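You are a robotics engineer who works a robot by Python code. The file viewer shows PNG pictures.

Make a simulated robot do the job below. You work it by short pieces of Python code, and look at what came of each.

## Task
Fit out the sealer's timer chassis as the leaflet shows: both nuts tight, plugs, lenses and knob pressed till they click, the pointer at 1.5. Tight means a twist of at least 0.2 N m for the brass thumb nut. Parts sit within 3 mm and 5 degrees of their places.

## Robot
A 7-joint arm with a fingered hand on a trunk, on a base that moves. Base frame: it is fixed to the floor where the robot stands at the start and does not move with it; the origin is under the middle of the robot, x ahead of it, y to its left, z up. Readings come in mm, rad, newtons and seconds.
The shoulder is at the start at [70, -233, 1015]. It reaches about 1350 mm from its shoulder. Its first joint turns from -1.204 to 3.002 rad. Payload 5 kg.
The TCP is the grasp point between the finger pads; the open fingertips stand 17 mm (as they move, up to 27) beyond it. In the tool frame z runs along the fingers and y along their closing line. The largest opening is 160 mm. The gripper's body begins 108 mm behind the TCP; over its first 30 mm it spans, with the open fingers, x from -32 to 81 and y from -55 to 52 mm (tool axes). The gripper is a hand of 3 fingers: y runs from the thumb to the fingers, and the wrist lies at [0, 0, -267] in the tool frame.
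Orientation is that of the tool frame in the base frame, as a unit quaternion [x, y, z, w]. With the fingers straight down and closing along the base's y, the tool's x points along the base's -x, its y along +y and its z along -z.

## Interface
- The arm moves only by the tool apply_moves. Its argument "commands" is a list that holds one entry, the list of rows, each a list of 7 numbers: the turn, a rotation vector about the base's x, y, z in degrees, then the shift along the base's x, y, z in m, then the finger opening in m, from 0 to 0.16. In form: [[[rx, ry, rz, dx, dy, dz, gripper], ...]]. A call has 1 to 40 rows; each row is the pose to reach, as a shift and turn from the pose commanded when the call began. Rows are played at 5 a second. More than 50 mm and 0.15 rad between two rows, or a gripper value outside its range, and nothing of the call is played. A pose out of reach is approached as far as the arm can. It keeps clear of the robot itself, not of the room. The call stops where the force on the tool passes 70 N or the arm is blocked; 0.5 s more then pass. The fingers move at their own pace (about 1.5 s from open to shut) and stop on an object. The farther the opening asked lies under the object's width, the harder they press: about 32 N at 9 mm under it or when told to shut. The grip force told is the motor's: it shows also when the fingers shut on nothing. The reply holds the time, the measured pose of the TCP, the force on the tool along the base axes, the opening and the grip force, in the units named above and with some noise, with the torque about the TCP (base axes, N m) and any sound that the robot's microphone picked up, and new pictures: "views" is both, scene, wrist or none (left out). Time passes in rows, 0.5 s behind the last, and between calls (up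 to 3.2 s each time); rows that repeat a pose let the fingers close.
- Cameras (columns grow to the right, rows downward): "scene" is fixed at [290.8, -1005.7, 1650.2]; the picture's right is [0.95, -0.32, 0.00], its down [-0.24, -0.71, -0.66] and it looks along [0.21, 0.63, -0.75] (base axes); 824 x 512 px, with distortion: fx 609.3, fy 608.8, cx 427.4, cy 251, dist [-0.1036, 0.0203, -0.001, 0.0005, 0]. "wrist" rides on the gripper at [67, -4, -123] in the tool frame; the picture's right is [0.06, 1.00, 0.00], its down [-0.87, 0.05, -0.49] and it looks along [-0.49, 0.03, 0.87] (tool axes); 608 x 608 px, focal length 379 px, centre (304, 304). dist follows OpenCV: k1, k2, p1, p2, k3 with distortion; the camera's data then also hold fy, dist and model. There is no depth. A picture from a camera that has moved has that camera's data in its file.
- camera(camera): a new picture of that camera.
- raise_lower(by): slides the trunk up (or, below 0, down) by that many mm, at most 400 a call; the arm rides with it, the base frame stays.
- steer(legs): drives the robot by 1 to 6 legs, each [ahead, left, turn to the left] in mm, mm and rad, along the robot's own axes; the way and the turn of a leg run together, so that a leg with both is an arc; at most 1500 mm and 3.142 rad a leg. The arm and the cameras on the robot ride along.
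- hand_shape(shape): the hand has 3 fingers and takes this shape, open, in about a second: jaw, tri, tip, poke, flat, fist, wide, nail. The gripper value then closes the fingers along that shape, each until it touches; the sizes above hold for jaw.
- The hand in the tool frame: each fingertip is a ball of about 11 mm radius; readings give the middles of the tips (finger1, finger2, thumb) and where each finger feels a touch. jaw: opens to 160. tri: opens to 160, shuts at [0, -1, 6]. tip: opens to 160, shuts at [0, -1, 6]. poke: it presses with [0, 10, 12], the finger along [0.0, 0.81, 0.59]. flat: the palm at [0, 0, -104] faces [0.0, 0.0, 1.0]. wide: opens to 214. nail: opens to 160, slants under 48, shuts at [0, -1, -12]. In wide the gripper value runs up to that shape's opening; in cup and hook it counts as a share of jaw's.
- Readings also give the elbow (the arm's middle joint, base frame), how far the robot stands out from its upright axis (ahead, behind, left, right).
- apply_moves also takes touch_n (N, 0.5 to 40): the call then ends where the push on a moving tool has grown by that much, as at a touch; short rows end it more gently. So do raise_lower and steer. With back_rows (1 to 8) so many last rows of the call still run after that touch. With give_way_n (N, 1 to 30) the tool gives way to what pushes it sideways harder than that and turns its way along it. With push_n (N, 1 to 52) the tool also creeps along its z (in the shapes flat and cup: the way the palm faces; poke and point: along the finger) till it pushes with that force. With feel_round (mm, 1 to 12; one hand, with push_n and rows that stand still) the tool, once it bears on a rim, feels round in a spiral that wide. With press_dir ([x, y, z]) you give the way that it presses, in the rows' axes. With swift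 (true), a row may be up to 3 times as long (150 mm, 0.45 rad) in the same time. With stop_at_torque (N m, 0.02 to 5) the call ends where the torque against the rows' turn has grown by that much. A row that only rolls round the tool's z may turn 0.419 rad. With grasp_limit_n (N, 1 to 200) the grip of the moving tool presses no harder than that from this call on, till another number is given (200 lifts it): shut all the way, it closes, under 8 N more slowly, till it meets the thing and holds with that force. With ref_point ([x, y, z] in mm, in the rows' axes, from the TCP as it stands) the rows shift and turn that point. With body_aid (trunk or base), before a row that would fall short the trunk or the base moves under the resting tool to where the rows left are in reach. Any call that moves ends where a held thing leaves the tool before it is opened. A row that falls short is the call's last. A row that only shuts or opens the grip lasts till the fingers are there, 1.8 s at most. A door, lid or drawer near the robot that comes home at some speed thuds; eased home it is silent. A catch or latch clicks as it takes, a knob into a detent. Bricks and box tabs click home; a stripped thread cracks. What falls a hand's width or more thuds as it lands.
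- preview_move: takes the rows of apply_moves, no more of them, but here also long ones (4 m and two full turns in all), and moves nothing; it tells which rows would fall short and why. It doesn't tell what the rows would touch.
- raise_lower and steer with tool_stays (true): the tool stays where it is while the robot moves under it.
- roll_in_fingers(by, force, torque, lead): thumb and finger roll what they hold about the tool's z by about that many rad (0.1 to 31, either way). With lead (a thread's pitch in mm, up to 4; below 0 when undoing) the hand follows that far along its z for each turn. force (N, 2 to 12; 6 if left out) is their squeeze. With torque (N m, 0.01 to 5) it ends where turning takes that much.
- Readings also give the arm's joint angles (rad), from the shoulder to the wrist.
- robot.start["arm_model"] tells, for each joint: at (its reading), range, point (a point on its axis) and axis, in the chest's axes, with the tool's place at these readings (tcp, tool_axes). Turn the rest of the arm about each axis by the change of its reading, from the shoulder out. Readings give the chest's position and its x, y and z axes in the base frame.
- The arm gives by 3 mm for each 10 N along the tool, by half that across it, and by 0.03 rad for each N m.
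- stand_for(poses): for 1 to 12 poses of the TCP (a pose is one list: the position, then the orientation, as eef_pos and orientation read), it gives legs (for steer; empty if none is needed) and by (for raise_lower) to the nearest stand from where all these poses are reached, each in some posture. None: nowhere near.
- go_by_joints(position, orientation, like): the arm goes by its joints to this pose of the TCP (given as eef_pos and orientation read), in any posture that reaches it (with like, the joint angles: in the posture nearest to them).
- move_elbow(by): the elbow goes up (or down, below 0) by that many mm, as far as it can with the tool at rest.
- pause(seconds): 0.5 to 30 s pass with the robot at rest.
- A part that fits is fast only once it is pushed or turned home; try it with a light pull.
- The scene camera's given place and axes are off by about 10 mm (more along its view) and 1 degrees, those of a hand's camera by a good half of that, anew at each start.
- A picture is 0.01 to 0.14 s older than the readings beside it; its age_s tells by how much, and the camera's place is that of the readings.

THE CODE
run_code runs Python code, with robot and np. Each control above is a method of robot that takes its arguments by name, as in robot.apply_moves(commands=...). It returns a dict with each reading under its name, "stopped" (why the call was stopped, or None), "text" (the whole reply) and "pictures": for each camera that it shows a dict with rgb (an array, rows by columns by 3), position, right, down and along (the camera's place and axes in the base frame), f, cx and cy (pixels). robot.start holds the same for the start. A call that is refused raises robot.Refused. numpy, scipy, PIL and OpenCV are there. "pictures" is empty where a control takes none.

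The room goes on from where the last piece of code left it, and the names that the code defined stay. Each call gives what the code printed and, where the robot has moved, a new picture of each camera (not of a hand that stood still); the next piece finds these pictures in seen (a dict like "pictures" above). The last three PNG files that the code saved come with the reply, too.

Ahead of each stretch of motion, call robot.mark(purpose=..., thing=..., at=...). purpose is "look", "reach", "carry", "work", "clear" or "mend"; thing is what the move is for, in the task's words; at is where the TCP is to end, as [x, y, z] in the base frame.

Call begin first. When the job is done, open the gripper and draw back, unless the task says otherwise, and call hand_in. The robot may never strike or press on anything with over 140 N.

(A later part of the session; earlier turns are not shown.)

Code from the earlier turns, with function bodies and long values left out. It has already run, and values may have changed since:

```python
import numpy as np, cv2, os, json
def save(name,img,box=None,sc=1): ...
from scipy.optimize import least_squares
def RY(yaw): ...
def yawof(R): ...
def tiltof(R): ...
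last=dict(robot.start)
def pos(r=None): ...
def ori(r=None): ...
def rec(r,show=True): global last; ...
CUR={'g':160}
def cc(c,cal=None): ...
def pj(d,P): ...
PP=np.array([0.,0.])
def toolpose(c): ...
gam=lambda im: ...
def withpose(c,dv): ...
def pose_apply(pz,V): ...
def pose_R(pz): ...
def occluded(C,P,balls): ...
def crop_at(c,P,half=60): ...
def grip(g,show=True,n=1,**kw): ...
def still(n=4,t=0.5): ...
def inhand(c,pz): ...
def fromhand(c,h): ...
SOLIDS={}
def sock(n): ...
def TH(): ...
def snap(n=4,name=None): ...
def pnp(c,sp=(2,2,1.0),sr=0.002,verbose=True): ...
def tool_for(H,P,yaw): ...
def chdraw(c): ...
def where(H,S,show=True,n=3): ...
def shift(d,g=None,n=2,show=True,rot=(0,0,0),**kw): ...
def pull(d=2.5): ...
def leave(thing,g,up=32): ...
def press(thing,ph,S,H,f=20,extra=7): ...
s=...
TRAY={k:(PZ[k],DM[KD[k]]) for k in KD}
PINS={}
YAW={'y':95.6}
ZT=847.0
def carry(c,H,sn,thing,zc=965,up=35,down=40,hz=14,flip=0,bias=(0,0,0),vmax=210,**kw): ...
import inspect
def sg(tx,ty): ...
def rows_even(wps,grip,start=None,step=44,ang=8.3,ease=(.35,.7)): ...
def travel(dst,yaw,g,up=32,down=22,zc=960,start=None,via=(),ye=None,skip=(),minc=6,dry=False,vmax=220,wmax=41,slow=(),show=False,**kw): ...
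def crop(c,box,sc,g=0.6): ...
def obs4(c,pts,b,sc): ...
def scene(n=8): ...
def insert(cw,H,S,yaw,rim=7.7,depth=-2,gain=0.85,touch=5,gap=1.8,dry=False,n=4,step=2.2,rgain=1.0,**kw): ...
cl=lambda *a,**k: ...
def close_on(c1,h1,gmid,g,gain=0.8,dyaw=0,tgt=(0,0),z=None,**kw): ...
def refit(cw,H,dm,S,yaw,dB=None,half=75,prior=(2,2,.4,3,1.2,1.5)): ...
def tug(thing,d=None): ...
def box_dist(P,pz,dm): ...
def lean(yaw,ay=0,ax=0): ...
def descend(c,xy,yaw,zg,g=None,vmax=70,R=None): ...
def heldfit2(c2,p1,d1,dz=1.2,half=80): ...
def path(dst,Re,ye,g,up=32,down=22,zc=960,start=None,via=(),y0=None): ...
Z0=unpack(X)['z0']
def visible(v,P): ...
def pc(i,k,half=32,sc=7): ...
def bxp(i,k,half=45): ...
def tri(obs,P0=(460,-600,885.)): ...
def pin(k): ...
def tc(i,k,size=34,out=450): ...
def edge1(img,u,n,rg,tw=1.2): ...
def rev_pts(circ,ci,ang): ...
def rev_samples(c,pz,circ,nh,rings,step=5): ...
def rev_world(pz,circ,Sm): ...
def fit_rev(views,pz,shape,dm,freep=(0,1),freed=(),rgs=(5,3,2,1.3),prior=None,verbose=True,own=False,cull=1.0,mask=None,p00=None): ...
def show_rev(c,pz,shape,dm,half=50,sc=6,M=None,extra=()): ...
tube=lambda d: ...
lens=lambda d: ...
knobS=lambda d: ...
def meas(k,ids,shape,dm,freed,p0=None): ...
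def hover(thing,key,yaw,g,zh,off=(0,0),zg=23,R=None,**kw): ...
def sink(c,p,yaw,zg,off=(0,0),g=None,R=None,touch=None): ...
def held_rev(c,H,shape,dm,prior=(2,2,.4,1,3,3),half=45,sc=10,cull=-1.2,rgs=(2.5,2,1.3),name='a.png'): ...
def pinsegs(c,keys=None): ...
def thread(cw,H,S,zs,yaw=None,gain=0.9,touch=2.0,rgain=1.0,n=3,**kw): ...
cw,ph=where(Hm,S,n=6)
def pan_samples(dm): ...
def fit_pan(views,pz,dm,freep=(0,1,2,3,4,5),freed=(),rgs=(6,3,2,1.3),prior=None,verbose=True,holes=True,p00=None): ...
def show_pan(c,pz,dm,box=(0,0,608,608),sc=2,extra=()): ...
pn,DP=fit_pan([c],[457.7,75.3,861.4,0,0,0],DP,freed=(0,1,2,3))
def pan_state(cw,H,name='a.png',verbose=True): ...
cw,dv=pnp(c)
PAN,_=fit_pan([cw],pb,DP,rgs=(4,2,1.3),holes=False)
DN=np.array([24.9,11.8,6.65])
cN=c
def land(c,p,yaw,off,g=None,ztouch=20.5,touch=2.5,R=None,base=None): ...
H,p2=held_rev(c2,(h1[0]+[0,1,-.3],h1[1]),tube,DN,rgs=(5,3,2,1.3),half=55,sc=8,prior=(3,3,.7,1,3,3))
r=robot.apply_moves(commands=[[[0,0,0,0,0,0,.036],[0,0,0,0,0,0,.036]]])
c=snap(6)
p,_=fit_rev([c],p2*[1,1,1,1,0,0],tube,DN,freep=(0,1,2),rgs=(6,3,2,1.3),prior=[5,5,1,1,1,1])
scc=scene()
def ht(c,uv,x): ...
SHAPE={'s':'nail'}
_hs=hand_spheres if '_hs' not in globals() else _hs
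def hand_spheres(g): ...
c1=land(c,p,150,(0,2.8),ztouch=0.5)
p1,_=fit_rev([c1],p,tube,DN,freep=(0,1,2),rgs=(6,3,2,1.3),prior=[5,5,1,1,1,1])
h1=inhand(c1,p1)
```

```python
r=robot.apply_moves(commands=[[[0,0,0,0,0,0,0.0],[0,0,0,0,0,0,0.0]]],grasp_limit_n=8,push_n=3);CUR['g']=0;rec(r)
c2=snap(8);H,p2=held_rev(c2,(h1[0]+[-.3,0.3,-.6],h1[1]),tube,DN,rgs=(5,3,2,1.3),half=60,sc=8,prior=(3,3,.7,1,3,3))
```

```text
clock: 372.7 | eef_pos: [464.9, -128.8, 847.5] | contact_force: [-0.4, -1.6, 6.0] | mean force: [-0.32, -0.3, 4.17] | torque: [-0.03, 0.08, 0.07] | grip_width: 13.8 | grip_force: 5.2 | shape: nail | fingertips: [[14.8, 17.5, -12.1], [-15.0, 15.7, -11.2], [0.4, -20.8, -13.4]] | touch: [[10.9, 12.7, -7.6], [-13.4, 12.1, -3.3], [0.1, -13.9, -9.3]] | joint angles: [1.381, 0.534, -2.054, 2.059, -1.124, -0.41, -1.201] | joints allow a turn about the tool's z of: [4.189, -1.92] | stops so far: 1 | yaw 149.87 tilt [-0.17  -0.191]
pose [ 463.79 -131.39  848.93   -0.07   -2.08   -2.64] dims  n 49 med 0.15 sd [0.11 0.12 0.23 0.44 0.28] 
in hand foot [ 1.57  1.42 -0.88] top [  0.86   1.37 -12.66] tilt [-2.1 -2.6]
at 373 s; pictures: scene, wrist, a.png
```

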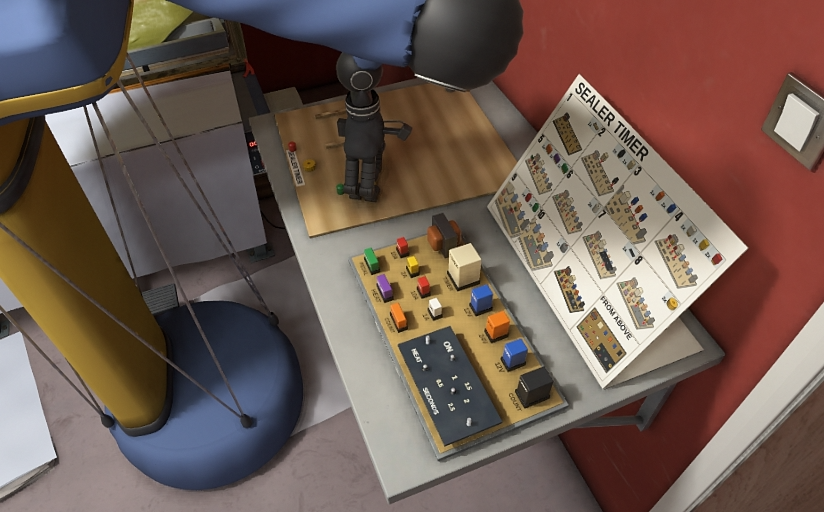

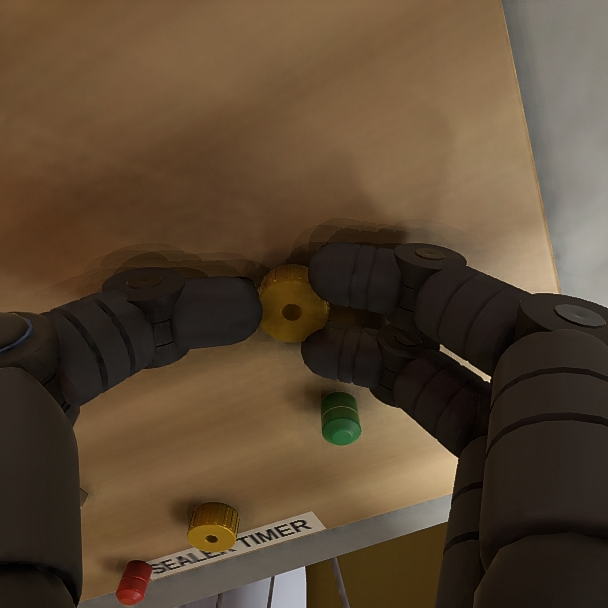

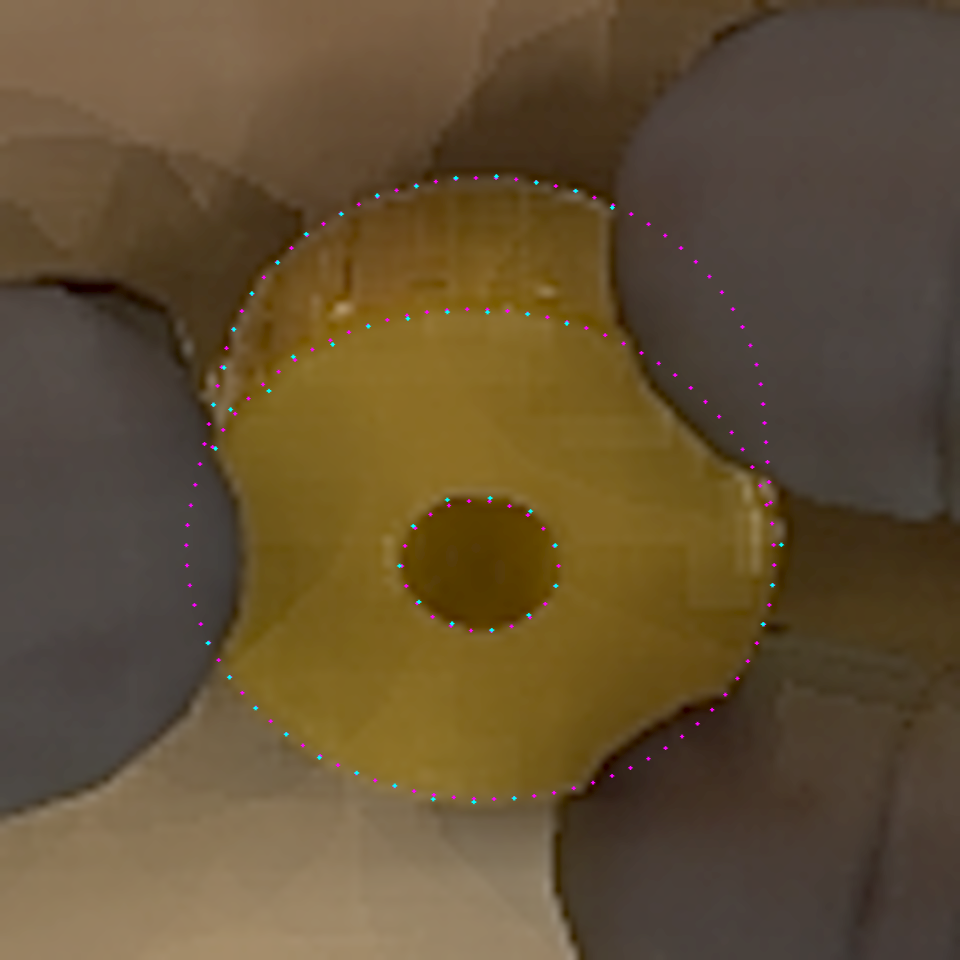

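```python
S=pin('s1')
robot.mark(purpose='carry',thing='brass thumb nut',at=[float(S[0]),float(S[1]),Z0+38])
r=robot.apply_moves(commands=[[[0,0,0,0,0,z/1000,0] for z in(5,13,21,29)]]);rec(r)
c2=snap(8);H,p2=held_rev(c2,H,tube,DN,rgs=(5,3,2,1.3),half=60,sc=8,prior=(3,3,.7,1,3,3))
```

```text
clock: 374.0 | eef_pos: [464.1, -129.8, 873.4] | contact_force: [0.7, 0.0, -1.4] | torque: [0.04, 0.0, -0.02] | grip_width: 12.7 | grip_force: 8.0 | shape: nail | fingertips: [[14.4, 16.0, -12.3], [-14.8, 15.3, -11.9], [-0.4, -19.8, -14.6]] | touch: [[8.7, 9.7, -9.4], [-8.6, 7.8, -8.2], [1.9, -9.4, -13.6]] | joint angles: [1.414, 0.543, -2.037, 2.101, -1.157, -0.387, -1.164] | joints allow a turn about the tool's z of: [4.189, -1.92] | stops so far: 1 | yaw 149.87 tilt [-0.17  -0.191]
pose [ 464.8  -131.5   877.23    0.04    3.23   -2.14] dims  n 42 med 0.11 sd [0.11 0.14 0.23 0.51 0.27] 
in hand foot [ 1.33  0.84 -1.6 ] top [  1.27   1.68 -13.37] tilt [ 3.2 -2.1]
at 374 s; pictures: scene, wrist, a.png
```

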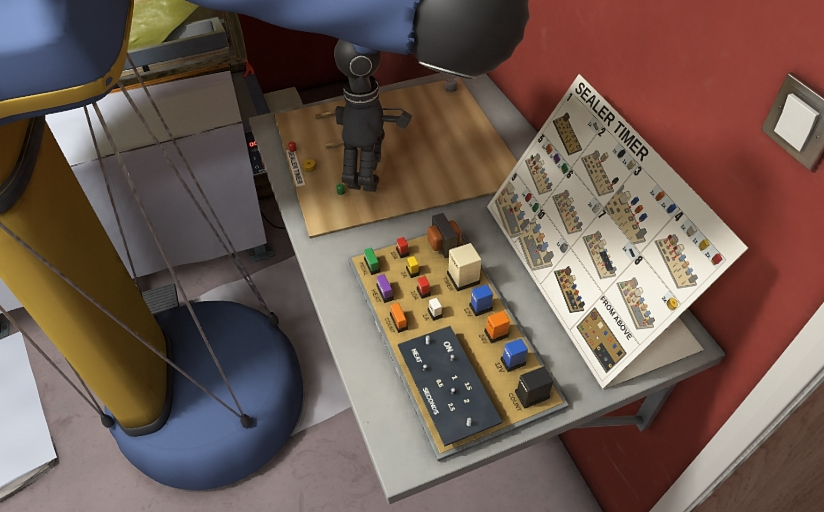

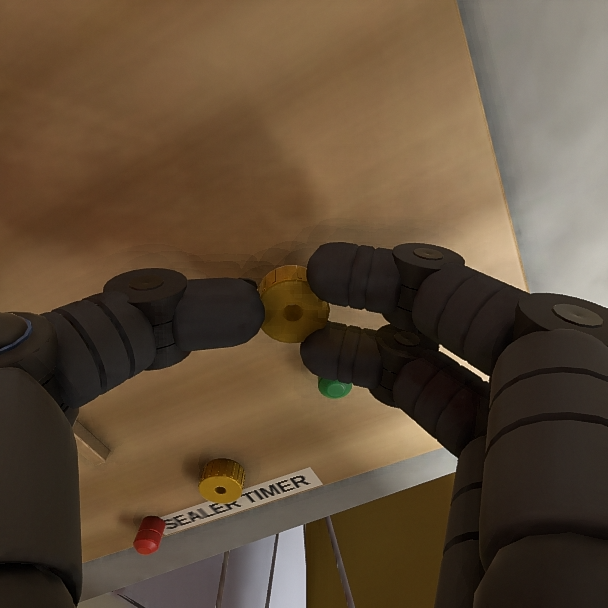

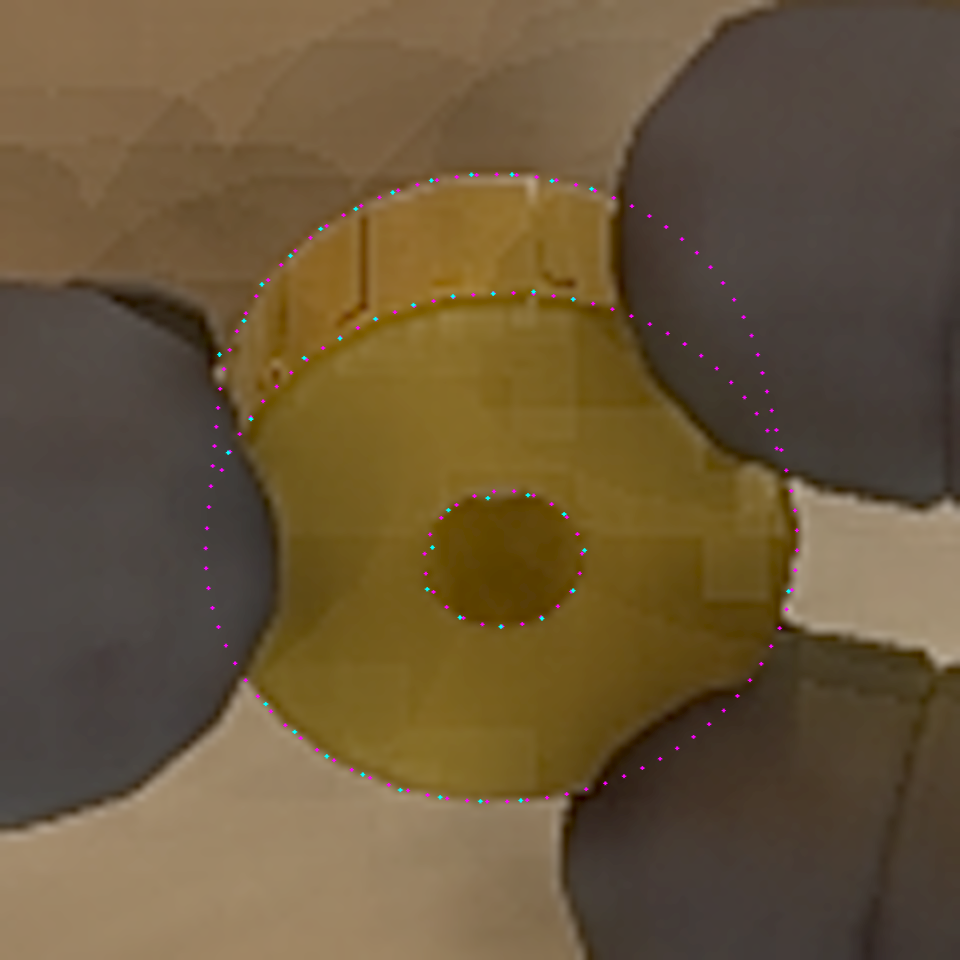

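```python
def regp(c):
    cw,dv=pnp(c,verbose=False) if True else (c,None)
    return cw
pq=p2.copy();pq[4:]*=0.6;Hc=inhand(c2,pq)
HELD=(Hc,np.array([25,25,0,12.]));TRAY.pop('nut1')
r=carry(c2,Hc,S,'brass thumb nut',zc=925,up=15,down=20,hz=46,flip=34-TH(),slow=(5,4,3,2),minc=4,vmax=190)
c=still(8);cw,dv=pnp(c);H2,ph=held_rev(cw,H,tube,DN,half=60,sc=8,prior=(2,2,.6,1,3,3));print('by picture',ph[:3]-S,last['fingertips'],last.get('touch'),last['grip_force'],last['joint angles'])
save('b.png',show_pan(cw,PAN,DP,extra=chdraw(cw)+pinsegs(cw)))
```

```text
47 rows [('p_s1', 6.1), ('p_lr', 19.0), ('p_lg', 19.3)] too long
Traceback (most recent call last):
  File "code186", line 7, in <module>
    r=carry(c2,Hc,S,'brass thumb nut',zc=925,up=15,down=20,hz=46,flip=34-TH(),slow=(5,4,3,2),minc=4,vmax=190)
  File "code63", line 55, in carry
    r=travel(tp+bias,tR,CUR['g'],up=up,down=down,zc=zc,start=toolpose(c),ye=yawof(tR),vmax=vmax,show=False,**kw)
  File "code108", line 28, in travel
    assert cl[0][1]>=minc and pr.startswith('every row')
           ^^^^^^^^^^^^^^^^^^^^^^^^^^^^^^^^^^^^^^^^^^^^^
AssertionError
at 374 s; pictures: none, as the robot has not moved
```

```python
def carry(c,H,sn,thing,zc=965,up=35,down=40,hz=14,flip=0,bias=(0,0,0),vmax=210,near=None,**kw):
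    S=sock(sn) if isinstance(sn,str) else sn;tp,tR=tool_for(H,S+[0,0,hz],TH()+flip);near=YAW['y'] if near is None else near
    robot.mark(purpose='carry',thing=thing,at=[float(v) for v in tp-[0,0,hz]])
    r=travel(tp+bias,tR,CUR['g'],up=up,down=down,zc=zc,start=toolpose(c),ye=near+(yawof(tR)-near+180)%360-180,vmax=vmax,show=False,**kw)
    if isinstance(r,dict) and (r['stopped'] or 'heard' in r): print(r['text'])
    return r
r=carry(c2,Hc,S,'brass thumb nut',zc=925,up=15,down=20,hz=46,flip=34-TH(),slow=(5,4,3,2),minc=4,vmax=190)
c=still(8);cw,dv=pnp(c);H2,ph=held_rev(cw,H,tube,DN,half=60,sc=8,prior=(2,2,.6,1,3,3));print('by picture',ph[:3]-S,last['fingertips'],last.get('touch'),last['grip_force'],last['joint angles'])
save('b.png',show_pan(cw,PAN,DP,extra=chdraw(cw)+pinsegs(cw)))
```

```text
18 rows [('p_s1', 6.1), ('p_lr', 19.0), ('p_lg', 19.3)] every row is in reach
pnp n 2 dv [-0.01  -0.004  0.029  0.099 -1.894 -0.26 ] sd [2.002 0.676 0.994] med px 0.02
pose [ 449.75 -527.09  895.55   34.07   -0.62   -3.96] dims  n 44 med 0.18 sd [0.15 0.08 0.23 0.45 0.25] 
in hand foot [ 1.27  0.72 -0.4 ] top [  0.47   1.51 -12.15] tilt [-0.6 -4. ]
by picture [-0.111 -1.039 42.834] [[14.4, 16.0, -12.3], [-14.8, 15.3, -11.9], [0.0, -20.4, -12.9]] [[8.8, 9.5, -7.7], [-8.9, 8.5, -6.2], [1.2, -10.0, -12.9]] 8.6 [1.592, 1.241, -2.182, 2.033, -1.056, -0.283, -2.536]
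at 378 s; pictures: scene, wrist, a.png, b.png
```

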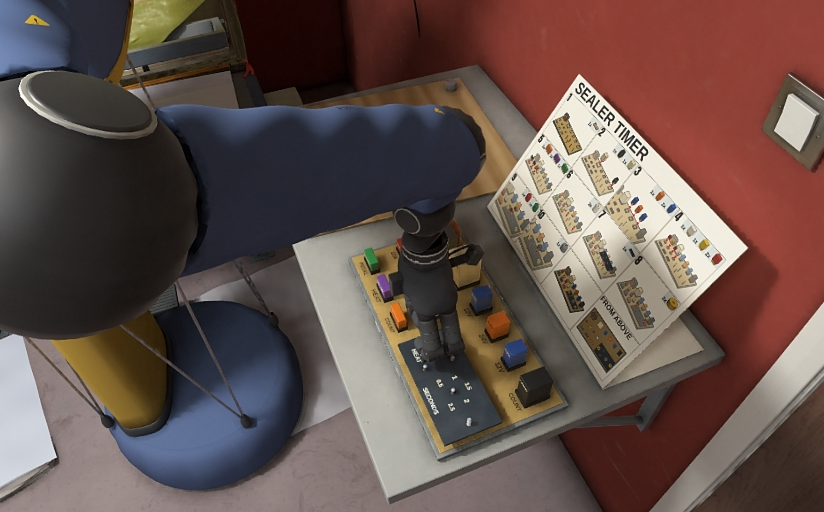

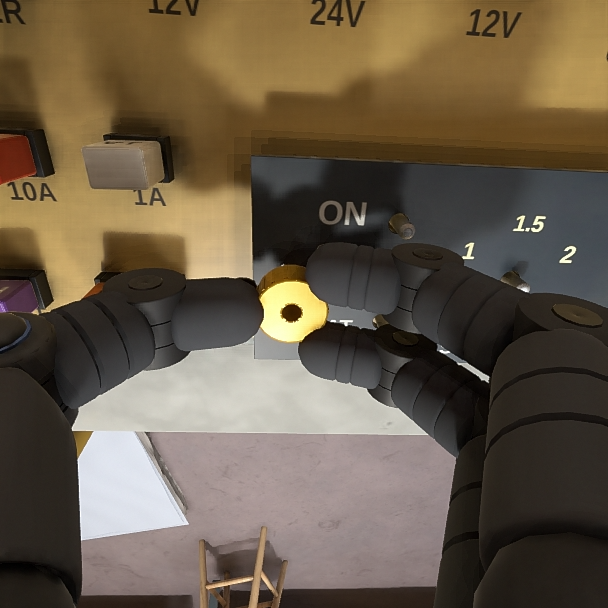

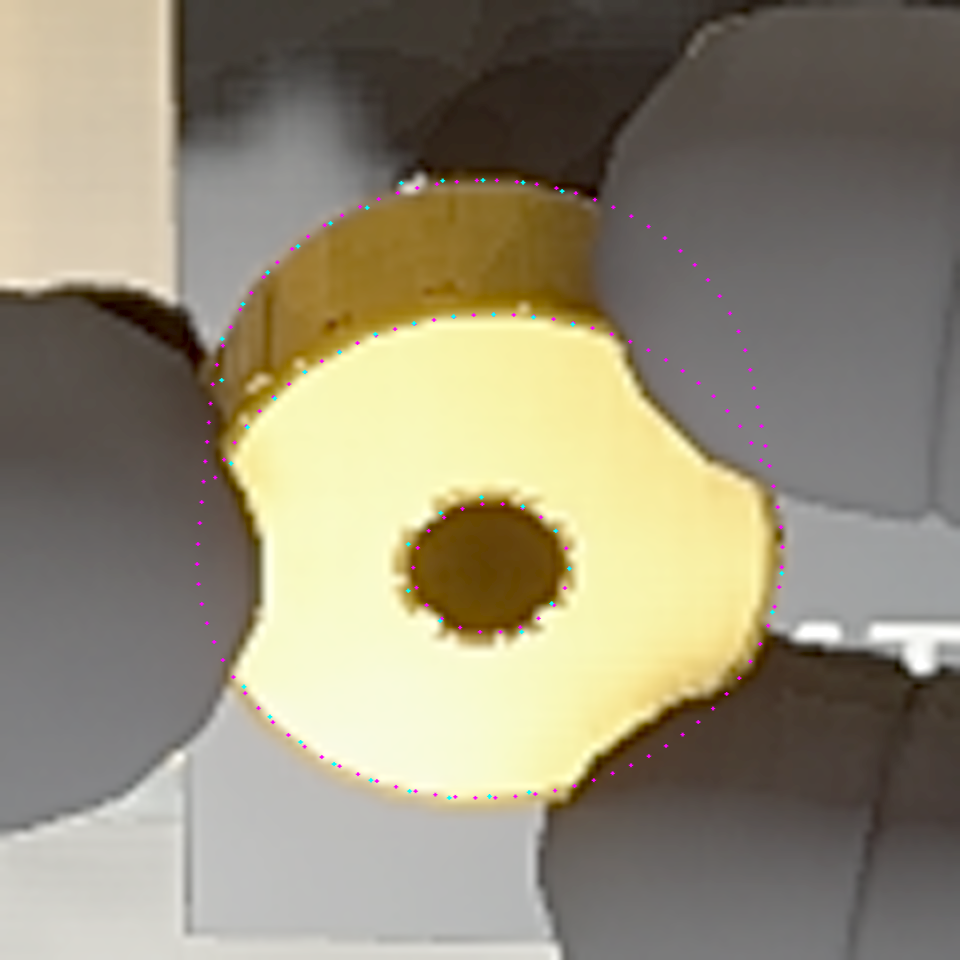

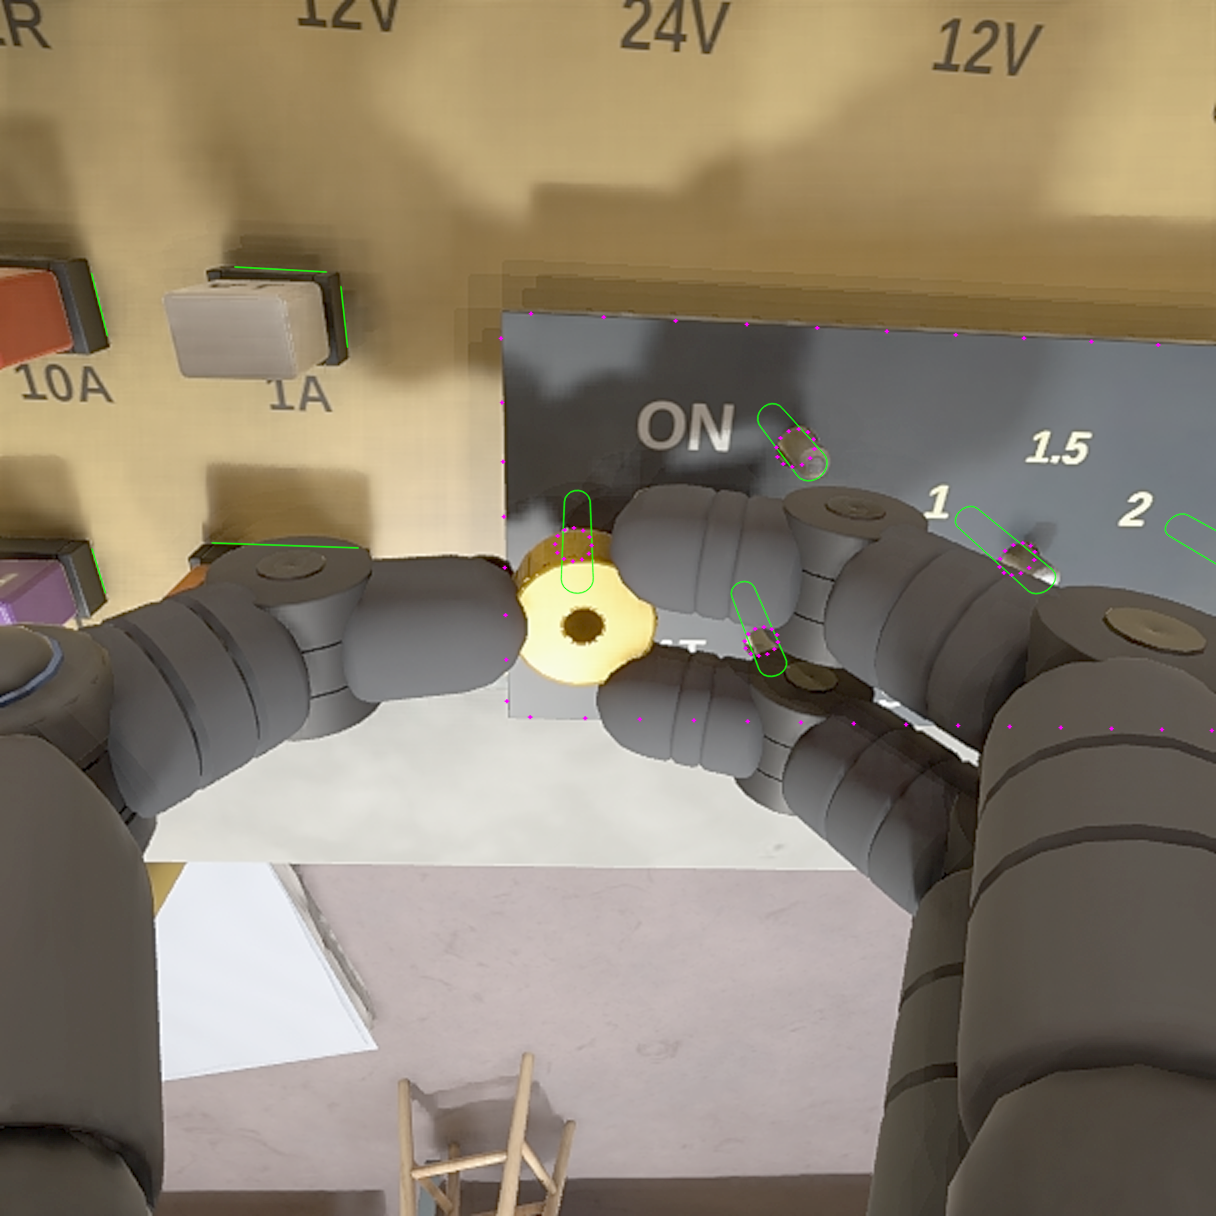

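```python
def hand_balls(c,extra=1.5):
    tp,tR=toolpose(c);t=c['tips'];g=(t[0][1]+t[1][1])/2-t[2][1]-22.5
    return [(tp+tR.apply(s[:3]),s[3]+extra) for s in hand_spheres(g)[:-7]]+[(tp+tR.apply([0,2,t[0][2]+4]),17)]
COVER=set()
def reg(c,verbose=True,usepins=True,sr=0.002):
    img=(255*(c['rgb']/255.)**0.6).astype(np.float32);dv=np.zeros(6);balls=hand_balls(c);cam=cc(c)['position']
    w,y0,y1=DP[:3];P=[];T=[]
    for s in np.linspace(.02,.98,26):
        for sg_ in(1,-1): P.append([sg_*w/2,y0+(y1-y0)*s,0,sg_,0]);T.append([0,1,0])
    for s in np.linspace(-.47,.47,16): P+=[[s*w,y0,0,0,-1],[s*w,y1,0,0,1]];T+=[[1,0,0]]*2
    P=np.array(P,float);camL=pose_R(PAN).inv().apply(cam-PAN[:3]);P[((camL[:2]-P[:,:2])*P[:,3:]).sum(1)>0,2]=-4   # a wall in view: its lower edge
    W=pose_apply(PAN,P[:,:3]);T=pose_R(PAN).apply(T);kind=[0]*len(W)
    obst=[(p[:3]+[0,0,z],dm[0]/.92/2+2) for k,(p,dm) in SOLIDS.items() if k.startswith('on_') for z in(dm[3]-12,dm[3]-4)]
    if usepins:
        for k,(p,dm) in PINS.items():
            if k in COVER: continue
            circ=[(3,25.5),(3,dm[3]-1),(2.1,dm[3])];Sm=rev_samples(c,p,circ,3,[],step=3);Pw=rev_world(p,circ,Sm);t=np.roll(Pw,-1,0)-np.roll(Pw,1,0);ok=Pw[:,2]>Z0+27
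            W=np.r_[W,Pw[ok]];T=np.r_[T,t[ok]/np.linalg.norm(t[ok],axis=1)[:,None]];kind+=[1]*ok.sum()
    kind=np.array(kind);vis=np.array([not occluded(cam,x,balls+obst) for x in W]);W,T,kind=W[vis],T[vis],kind[vis]
    for rg in(8,4,2,1.3):
        d=cc(withpose(c,dv));U=pj(d,W);t=pj(d,W+T*.3)-U;t/=np.linalg.norm(t,axis=1)[:,None];n=np.c_[t[:,1],-t[:,0]];M=[]
        for i in range(len(W)):
            if kind[i] and rg>3: continue
            m=edge1(img,U[i],n[i],rg,tw=.6 if kind[i] else 2)
            if m: M.append(np.r_[i,m[0],n[i],min(1,m[1]/10)*(.6 if kind[i] else 1)])
        M=np.array(M);I=M[:,0].astype(int)
        def res(x):
            e=((pj(cc(withpose(c,x)),W[I])-M[:,1:3])*M[:,3:5]).sum(1)*M[:,5];f=max(.35,rg/3);return np.r_[np.sign(e)*f*np.sqrt(np.log1p((e/f)**2))/.3,x[:2]/sr,x[2]/.005,x[3:]/[2,2,1.2]]
        s=least_squares(res,dv,x_scale=[.001]*3+[1]*3);dv=s.x
    sd=np.sqrt(np.diag(np.linalg.pinv(s.jac.T@s.jac)))
    if verbose: print('reg n',len(M),'pins',int(kind[I].sum()),'dv',(dv*[57.3,57.3,57.3,1,1,1]).round(2),'sd',sd[3:].round(2),'med',(np.median(np.abs(s.fun[:len(M)]))*.3).round(2))
    return withpose(c,dv)
cw=reg(c)
H2,ph=held_rev(cw,H,tube,DN,half=60,sc=8,prior=(2,2,.3,1,3,3));print('by picture',ph[:3]-S, 'by grip',fromhand(cw,H)[:3]-S,fromhand(cw,H)[4:])
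save('b.png',show_pan(cw,PAN,DP,box=(220,130,580,400),sc=4,extra=pinsegs(cw)))
```

```text
reg n 41 pins 10 dv [-0.04 -0.03 -0.55  0.65 -1.37 -0.15] sd [0.06 0.06 0.17] med 0.23
pose [ 450.58 -526.61  896.11   33.48   -1.2    -3.93] dims  n 45 med 0.25 sd [0.13 0.08 0.2  0.45 0.26] 
in hand foot [ 1.54  0.8  -0.85] top [  0.69   1.49 -12.6 ] tilt [-1.2 -3.9]
by picture [ 0.722 -0.568 43.394] by grip [ 0.513 -0.591 44.146] [ 1.336 -0.98 ]
at 378 s; pictures: a.png, b.png
```

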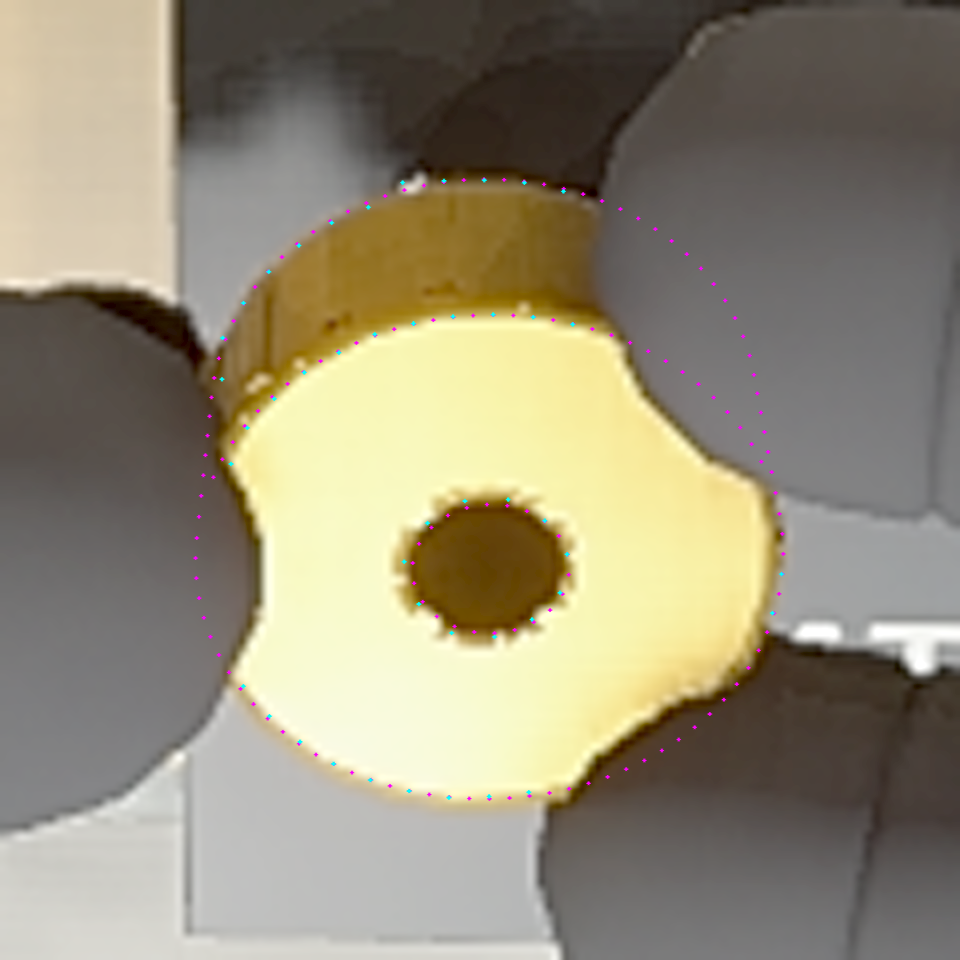

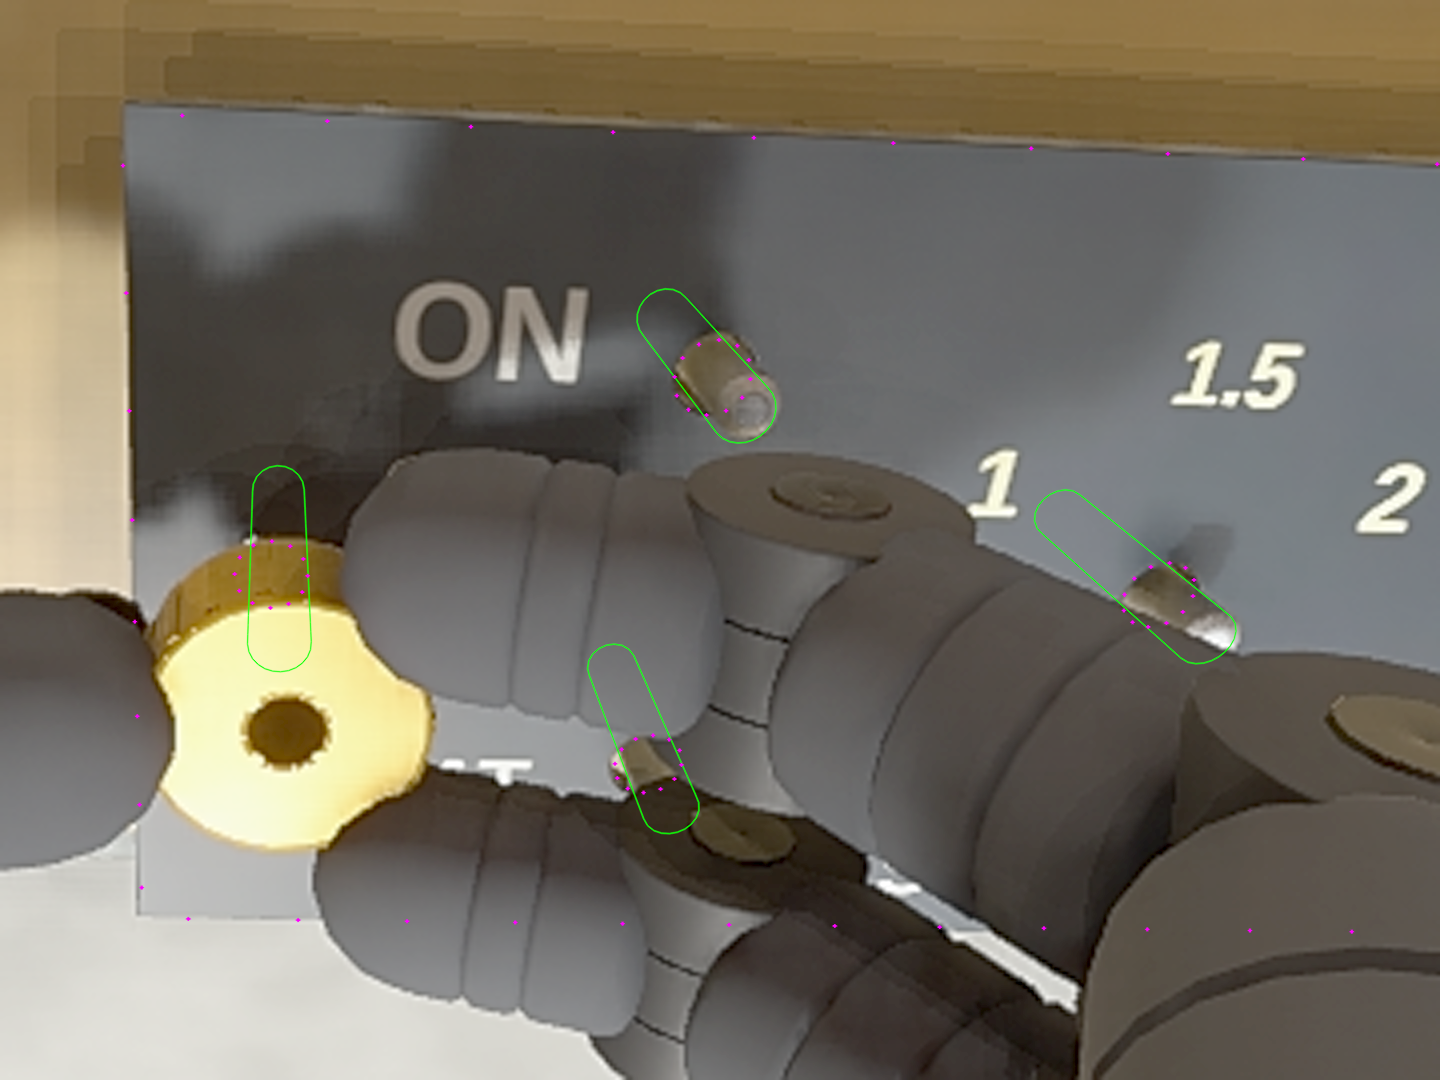

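```python
src=inspect.getsource(reg).replace("def reg(c,verbose=True,usepins=True,sr=0.002):","def reg(c,verbose=True,usepins=True,sr=0.002,wall=0):").replace(".sum(1)>0,2]=-4",".sum(1)>0,2]=wall").replace("x[2]/.005","x[2]/.003")
exec(src);REGSRC=src
cw=reg(c)
H2,ph=held_rev(cw,H,tube,DN,half=60,sc=8,prior=(2,2,.3,1,3,3));print('by picture',ph[:3]-S, 'by grip',fromhand(cw,H)[:3]-S,fromhand(cw,H)[4:])
save('b.png',show_pan(cw,PAN,DP,box=(220,130,580,400),sc=4,extra=pinsegs(cw)+chdraw(cw)))
```

```text
reg n 44 pins 13 dv [-0.06 -0.1  -0.19 -0.16 -1.52 -1.08] sd [0.07 0.06 0.16] med 0.22
pose [ 449.77 -526.76  895.19   33.85   -1.26   -3.98] dims  n 45 med 0.25 sd [0.13 0.08 0.2  0.45 0.26] 
in hand foot [ 1.54  0.8  -0.85] top [  0.69   1.49 -12.6 ] tilt [-1.3 -4. ]
by picture [-0.093 -0.709 42.467] by grip [-0.303 -0.733 43.218] [ 1.272 -1.029]
at 378 s; pictures: a.png, b.png
```

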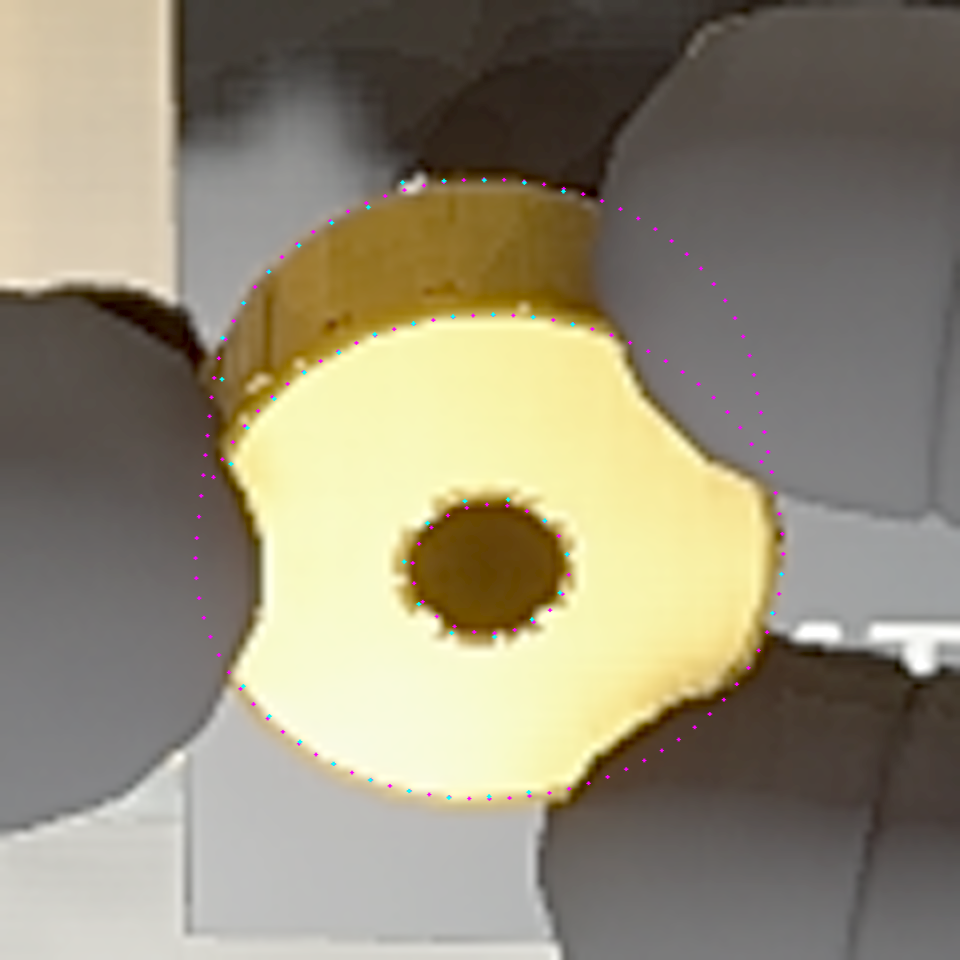

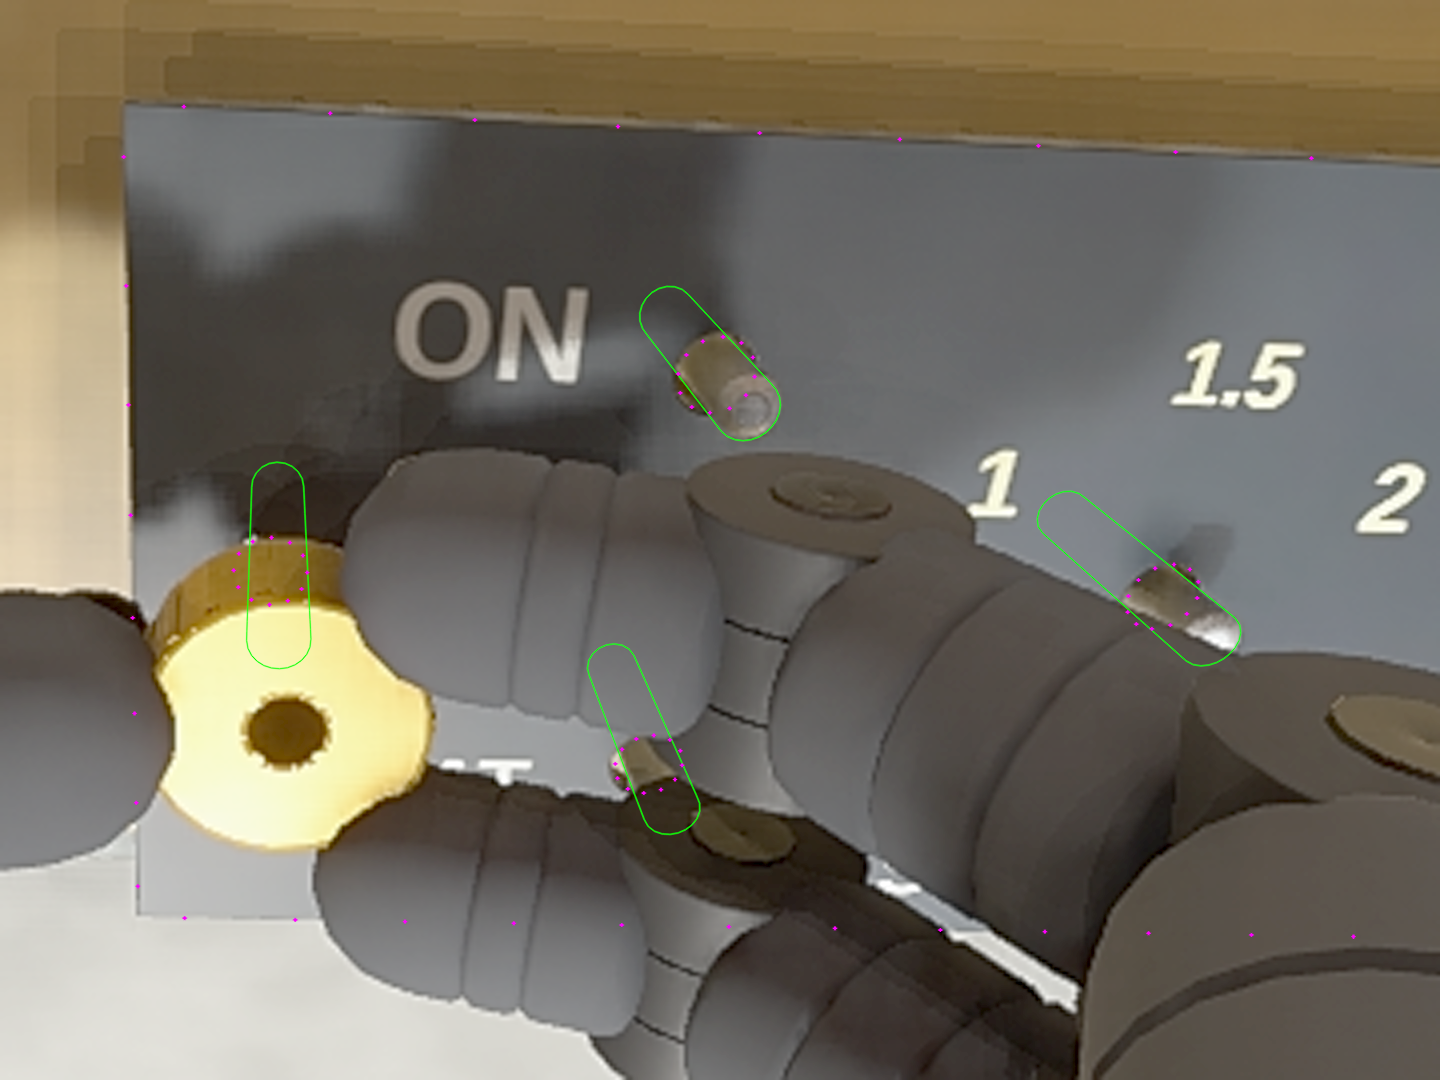

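```python
import inspect
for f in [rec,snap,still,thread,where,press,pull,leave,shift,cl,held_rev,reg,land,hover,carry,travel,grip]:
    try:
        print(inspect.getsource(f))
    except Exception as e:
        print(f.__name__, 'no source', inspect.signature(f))
print(pos(),yawof(ori()) if True else 0)
print(last['text'] if isinstance(last,dict) and 'text' in last else last.keys())
```

```text
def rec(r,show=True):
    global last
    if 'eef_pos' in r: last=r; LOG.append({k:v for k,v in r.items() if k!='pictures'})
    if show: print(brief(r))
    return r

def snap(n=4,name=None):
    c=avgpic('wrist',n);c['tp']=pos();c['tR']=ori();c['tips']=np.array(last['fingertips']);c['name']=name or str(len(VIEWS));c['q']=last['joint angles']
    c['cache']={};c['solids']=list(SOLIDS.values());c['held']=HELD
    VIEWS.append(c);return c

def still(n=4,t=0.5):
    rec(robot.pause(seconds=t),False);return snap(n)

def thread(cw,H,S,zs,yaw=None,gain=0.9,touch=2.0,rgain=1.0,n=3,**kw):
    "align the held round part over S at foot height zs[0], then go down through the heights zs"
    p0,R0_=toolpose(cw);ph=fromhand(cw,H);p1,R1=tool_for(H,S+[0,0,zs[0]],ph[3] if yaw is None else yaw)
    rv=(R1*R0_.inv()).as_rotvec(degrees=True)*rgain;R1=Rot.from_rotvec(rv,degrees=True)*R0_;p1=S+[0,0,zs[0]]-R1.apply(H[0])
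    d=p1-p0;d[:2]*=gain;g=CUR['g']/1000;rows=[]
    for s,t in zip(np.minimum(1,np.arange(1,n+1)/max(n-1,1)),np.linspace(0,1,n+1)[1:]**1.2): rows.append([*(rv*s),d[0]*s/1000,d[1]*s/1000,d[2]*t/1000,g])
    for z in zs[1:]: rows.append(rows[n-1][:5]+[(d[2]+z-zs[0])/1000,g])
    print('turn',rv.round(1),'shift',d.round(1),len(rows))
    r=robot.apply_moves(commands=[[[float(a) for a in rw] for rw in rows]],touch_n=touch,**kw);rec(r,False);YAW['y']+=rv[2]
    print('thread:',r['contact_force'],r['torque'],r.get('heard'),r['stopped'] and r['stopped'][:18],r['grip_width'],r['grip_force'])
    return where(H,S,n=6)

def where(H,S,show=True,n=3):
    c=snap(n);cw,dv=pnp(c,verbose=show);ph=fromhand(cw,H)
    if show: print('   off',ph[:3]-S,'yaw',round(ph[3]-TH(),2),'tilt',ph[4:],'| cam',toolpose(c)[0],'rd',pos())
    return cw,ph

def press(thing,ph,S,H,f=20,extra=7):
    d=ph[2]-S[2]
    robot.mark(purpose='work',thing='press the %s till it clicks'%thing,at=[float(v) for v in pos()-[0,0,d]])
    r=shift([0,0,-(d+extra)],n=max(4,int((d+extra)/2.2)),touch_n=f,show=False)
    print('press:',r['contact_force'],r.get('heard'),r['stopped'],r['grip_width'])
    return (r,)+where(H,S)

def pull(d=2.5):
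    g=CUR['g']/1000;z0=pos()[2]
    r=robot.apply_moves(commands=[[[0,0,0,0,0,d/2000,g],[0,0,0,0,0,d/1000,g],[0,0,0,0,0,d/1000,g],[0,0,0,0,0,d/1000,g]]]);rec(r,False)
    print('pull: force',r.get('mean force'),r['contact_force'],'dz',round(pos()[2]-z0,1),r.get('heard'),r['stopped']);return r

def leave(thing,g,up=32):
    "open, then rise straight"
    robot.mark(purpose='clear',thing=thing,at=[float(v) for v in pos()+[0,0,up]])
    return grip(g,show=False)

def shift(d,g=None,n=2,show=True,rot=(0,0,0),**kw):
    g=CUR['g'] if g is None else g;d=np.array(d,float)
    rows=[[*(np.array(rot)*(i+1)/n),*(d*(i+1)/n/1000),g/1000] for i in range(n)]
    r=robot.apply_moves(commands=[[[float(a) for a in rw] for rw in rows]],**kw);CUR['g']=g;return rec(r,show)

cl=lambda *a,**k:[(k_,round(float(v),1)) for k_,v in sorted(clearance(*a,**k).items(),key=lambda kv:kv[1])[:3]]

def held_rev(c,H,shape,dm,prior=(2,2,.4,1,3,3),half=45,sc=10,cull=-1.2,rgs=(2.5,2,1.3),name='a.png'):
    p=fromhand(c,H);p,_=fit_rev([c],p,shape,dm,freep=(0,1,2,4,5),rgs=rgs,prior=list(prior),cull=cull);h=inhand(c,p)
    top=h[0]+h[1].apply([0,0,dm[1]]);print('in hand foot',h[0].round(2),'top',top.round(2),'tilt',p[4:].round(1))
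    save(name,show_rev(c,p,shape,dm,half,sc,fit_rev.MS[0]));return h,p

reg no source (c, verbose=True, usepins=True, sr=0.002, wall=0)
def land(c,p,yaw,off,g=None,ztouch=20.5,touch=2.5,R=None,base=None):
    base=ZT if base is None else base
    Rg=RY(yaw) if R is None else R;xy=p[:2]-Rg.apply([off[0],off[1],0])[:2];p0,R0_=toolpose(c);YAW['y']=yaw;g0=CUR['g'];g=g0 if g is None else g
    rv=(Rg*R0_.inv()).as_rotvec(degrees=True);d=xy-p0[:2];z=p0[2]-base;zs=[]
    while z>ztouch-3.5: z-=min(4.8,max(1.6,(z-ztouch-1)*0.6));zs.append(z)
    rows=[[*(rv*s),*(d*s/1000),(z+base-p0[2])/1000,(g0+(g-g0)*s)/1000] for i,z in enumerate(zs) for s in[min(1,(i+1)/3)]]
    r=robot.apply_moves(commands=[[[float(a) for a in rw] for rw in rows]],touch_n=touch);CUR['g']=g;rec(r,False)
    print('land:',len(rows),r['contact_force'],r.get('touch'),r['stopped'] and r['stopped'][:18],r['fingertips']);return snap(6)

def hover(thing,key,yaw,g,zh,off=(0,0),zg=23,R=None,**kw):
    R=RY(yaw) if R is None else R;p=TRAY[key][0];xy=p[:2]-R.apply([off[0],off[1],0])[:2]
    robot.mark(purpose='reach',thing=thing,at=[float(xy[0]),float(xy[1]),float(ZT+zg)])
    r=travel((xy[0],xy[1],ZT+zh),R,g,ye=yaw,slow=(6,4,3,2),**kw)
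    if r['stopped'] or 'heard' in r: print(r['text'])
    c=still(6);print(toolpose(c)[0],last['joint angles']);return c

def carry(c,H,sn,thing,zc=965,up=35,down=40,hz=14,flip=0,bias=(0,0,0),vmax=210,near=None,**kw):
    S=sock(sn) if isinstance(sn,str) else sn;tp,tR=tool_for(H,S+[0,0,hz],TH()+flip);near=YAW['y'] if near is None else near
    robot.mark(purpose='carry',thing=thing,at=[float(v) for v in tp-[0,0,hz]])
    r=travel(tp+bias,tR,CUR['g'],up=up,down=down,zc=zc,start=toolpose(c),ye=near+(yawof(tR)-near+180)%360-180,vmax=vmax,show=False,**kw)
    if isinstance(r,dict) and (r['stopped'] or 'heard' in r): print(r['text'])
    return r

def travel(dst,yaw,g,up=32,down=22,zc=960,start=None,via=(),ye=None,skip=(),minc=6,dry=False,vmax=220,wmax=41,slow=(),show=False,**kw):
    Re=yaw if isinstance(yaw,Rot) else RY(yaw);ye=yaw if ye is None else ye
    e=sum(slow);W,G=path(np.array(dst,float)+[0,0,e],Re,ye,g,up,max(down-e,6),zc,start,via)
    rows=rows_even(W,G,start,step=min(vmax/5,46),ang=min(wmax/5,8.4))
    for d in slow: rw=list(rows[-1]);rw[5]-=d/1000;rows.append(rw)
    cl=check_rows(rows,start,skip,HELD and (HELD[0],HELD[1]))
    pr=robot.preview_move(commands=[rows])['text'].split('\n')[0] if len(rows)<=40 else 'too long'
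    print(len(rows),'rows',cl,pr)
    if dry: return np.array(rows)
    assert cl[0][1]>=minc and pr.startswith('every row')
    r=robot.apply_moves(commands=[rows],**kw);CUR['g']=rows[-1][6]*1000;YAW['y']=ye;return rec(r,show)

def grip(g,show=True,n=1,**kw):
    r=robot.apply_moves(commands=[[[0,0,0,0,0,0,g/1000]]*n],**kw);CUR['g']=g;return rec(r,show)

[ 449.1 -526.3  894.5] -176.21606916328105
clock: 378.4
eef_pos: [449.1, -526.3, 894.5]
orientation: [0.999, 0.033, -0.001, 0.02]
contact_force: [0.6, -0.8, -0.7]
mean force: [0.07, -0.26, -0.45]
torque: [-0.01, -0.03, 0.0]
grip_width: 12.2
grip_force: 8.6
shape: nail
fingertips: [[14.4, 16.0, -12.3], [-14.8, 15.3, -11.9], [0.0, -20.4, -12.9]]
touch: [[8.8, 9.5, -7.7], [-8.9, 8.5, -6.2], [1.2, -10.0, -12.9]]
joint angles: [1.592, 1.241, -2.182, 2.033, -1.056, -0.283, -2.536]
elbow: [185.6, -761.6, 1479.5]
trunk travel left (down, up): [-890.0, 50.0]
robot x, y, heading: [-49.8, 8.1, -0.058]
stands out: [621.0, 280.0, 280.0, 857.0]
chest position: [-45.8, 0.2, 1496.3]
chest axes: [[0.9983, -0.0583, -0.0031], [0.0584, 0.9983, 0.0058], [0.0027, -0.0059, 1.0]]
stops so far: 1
at 378 s; pictures: none, as the robot has not moved
```

```python
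c=snap(6);cw=reg(c)
print(toolpose(cw)[0],tiltof(toolpose(cw)[1]) , S)
print(fromhand(cw,H),fromhand(cw,H2))
save('a.png',cv2.resize(gam(c['rgb'],0.7) if 'gam' in globals() else c['rgb'],None,fx=2,fy=2,interpolation=cv2.INTER_CUBIC))
s=scene();save('b.png',cv2.resize(s['rgb'],None,fx=1.5,fy=1.5,interpolation=cv2.INTER_CUBIC))
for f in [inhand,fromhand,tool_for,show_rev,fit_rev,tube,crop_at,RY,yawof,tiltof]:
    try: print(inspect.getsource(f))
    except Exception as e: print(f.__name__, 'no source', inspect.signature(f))
```

```text
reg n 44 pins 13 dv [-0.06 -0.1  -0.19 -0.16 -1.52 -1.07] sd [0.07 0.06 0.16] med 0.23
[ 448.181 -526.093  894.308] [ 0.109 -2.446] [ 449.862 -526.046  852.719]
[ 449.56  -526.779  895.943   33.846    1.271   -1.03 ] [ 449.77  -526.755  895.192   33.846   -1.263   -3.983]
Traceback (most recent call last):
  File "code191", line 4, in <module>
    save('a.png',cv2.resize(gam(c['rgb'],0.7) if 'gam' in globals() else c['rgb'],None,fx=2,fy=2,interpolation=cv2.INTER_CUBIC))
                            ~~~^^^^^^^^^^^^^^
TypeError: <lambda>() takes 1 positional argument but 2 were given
at 378 s; pictures: none, as the robot has not moved
```

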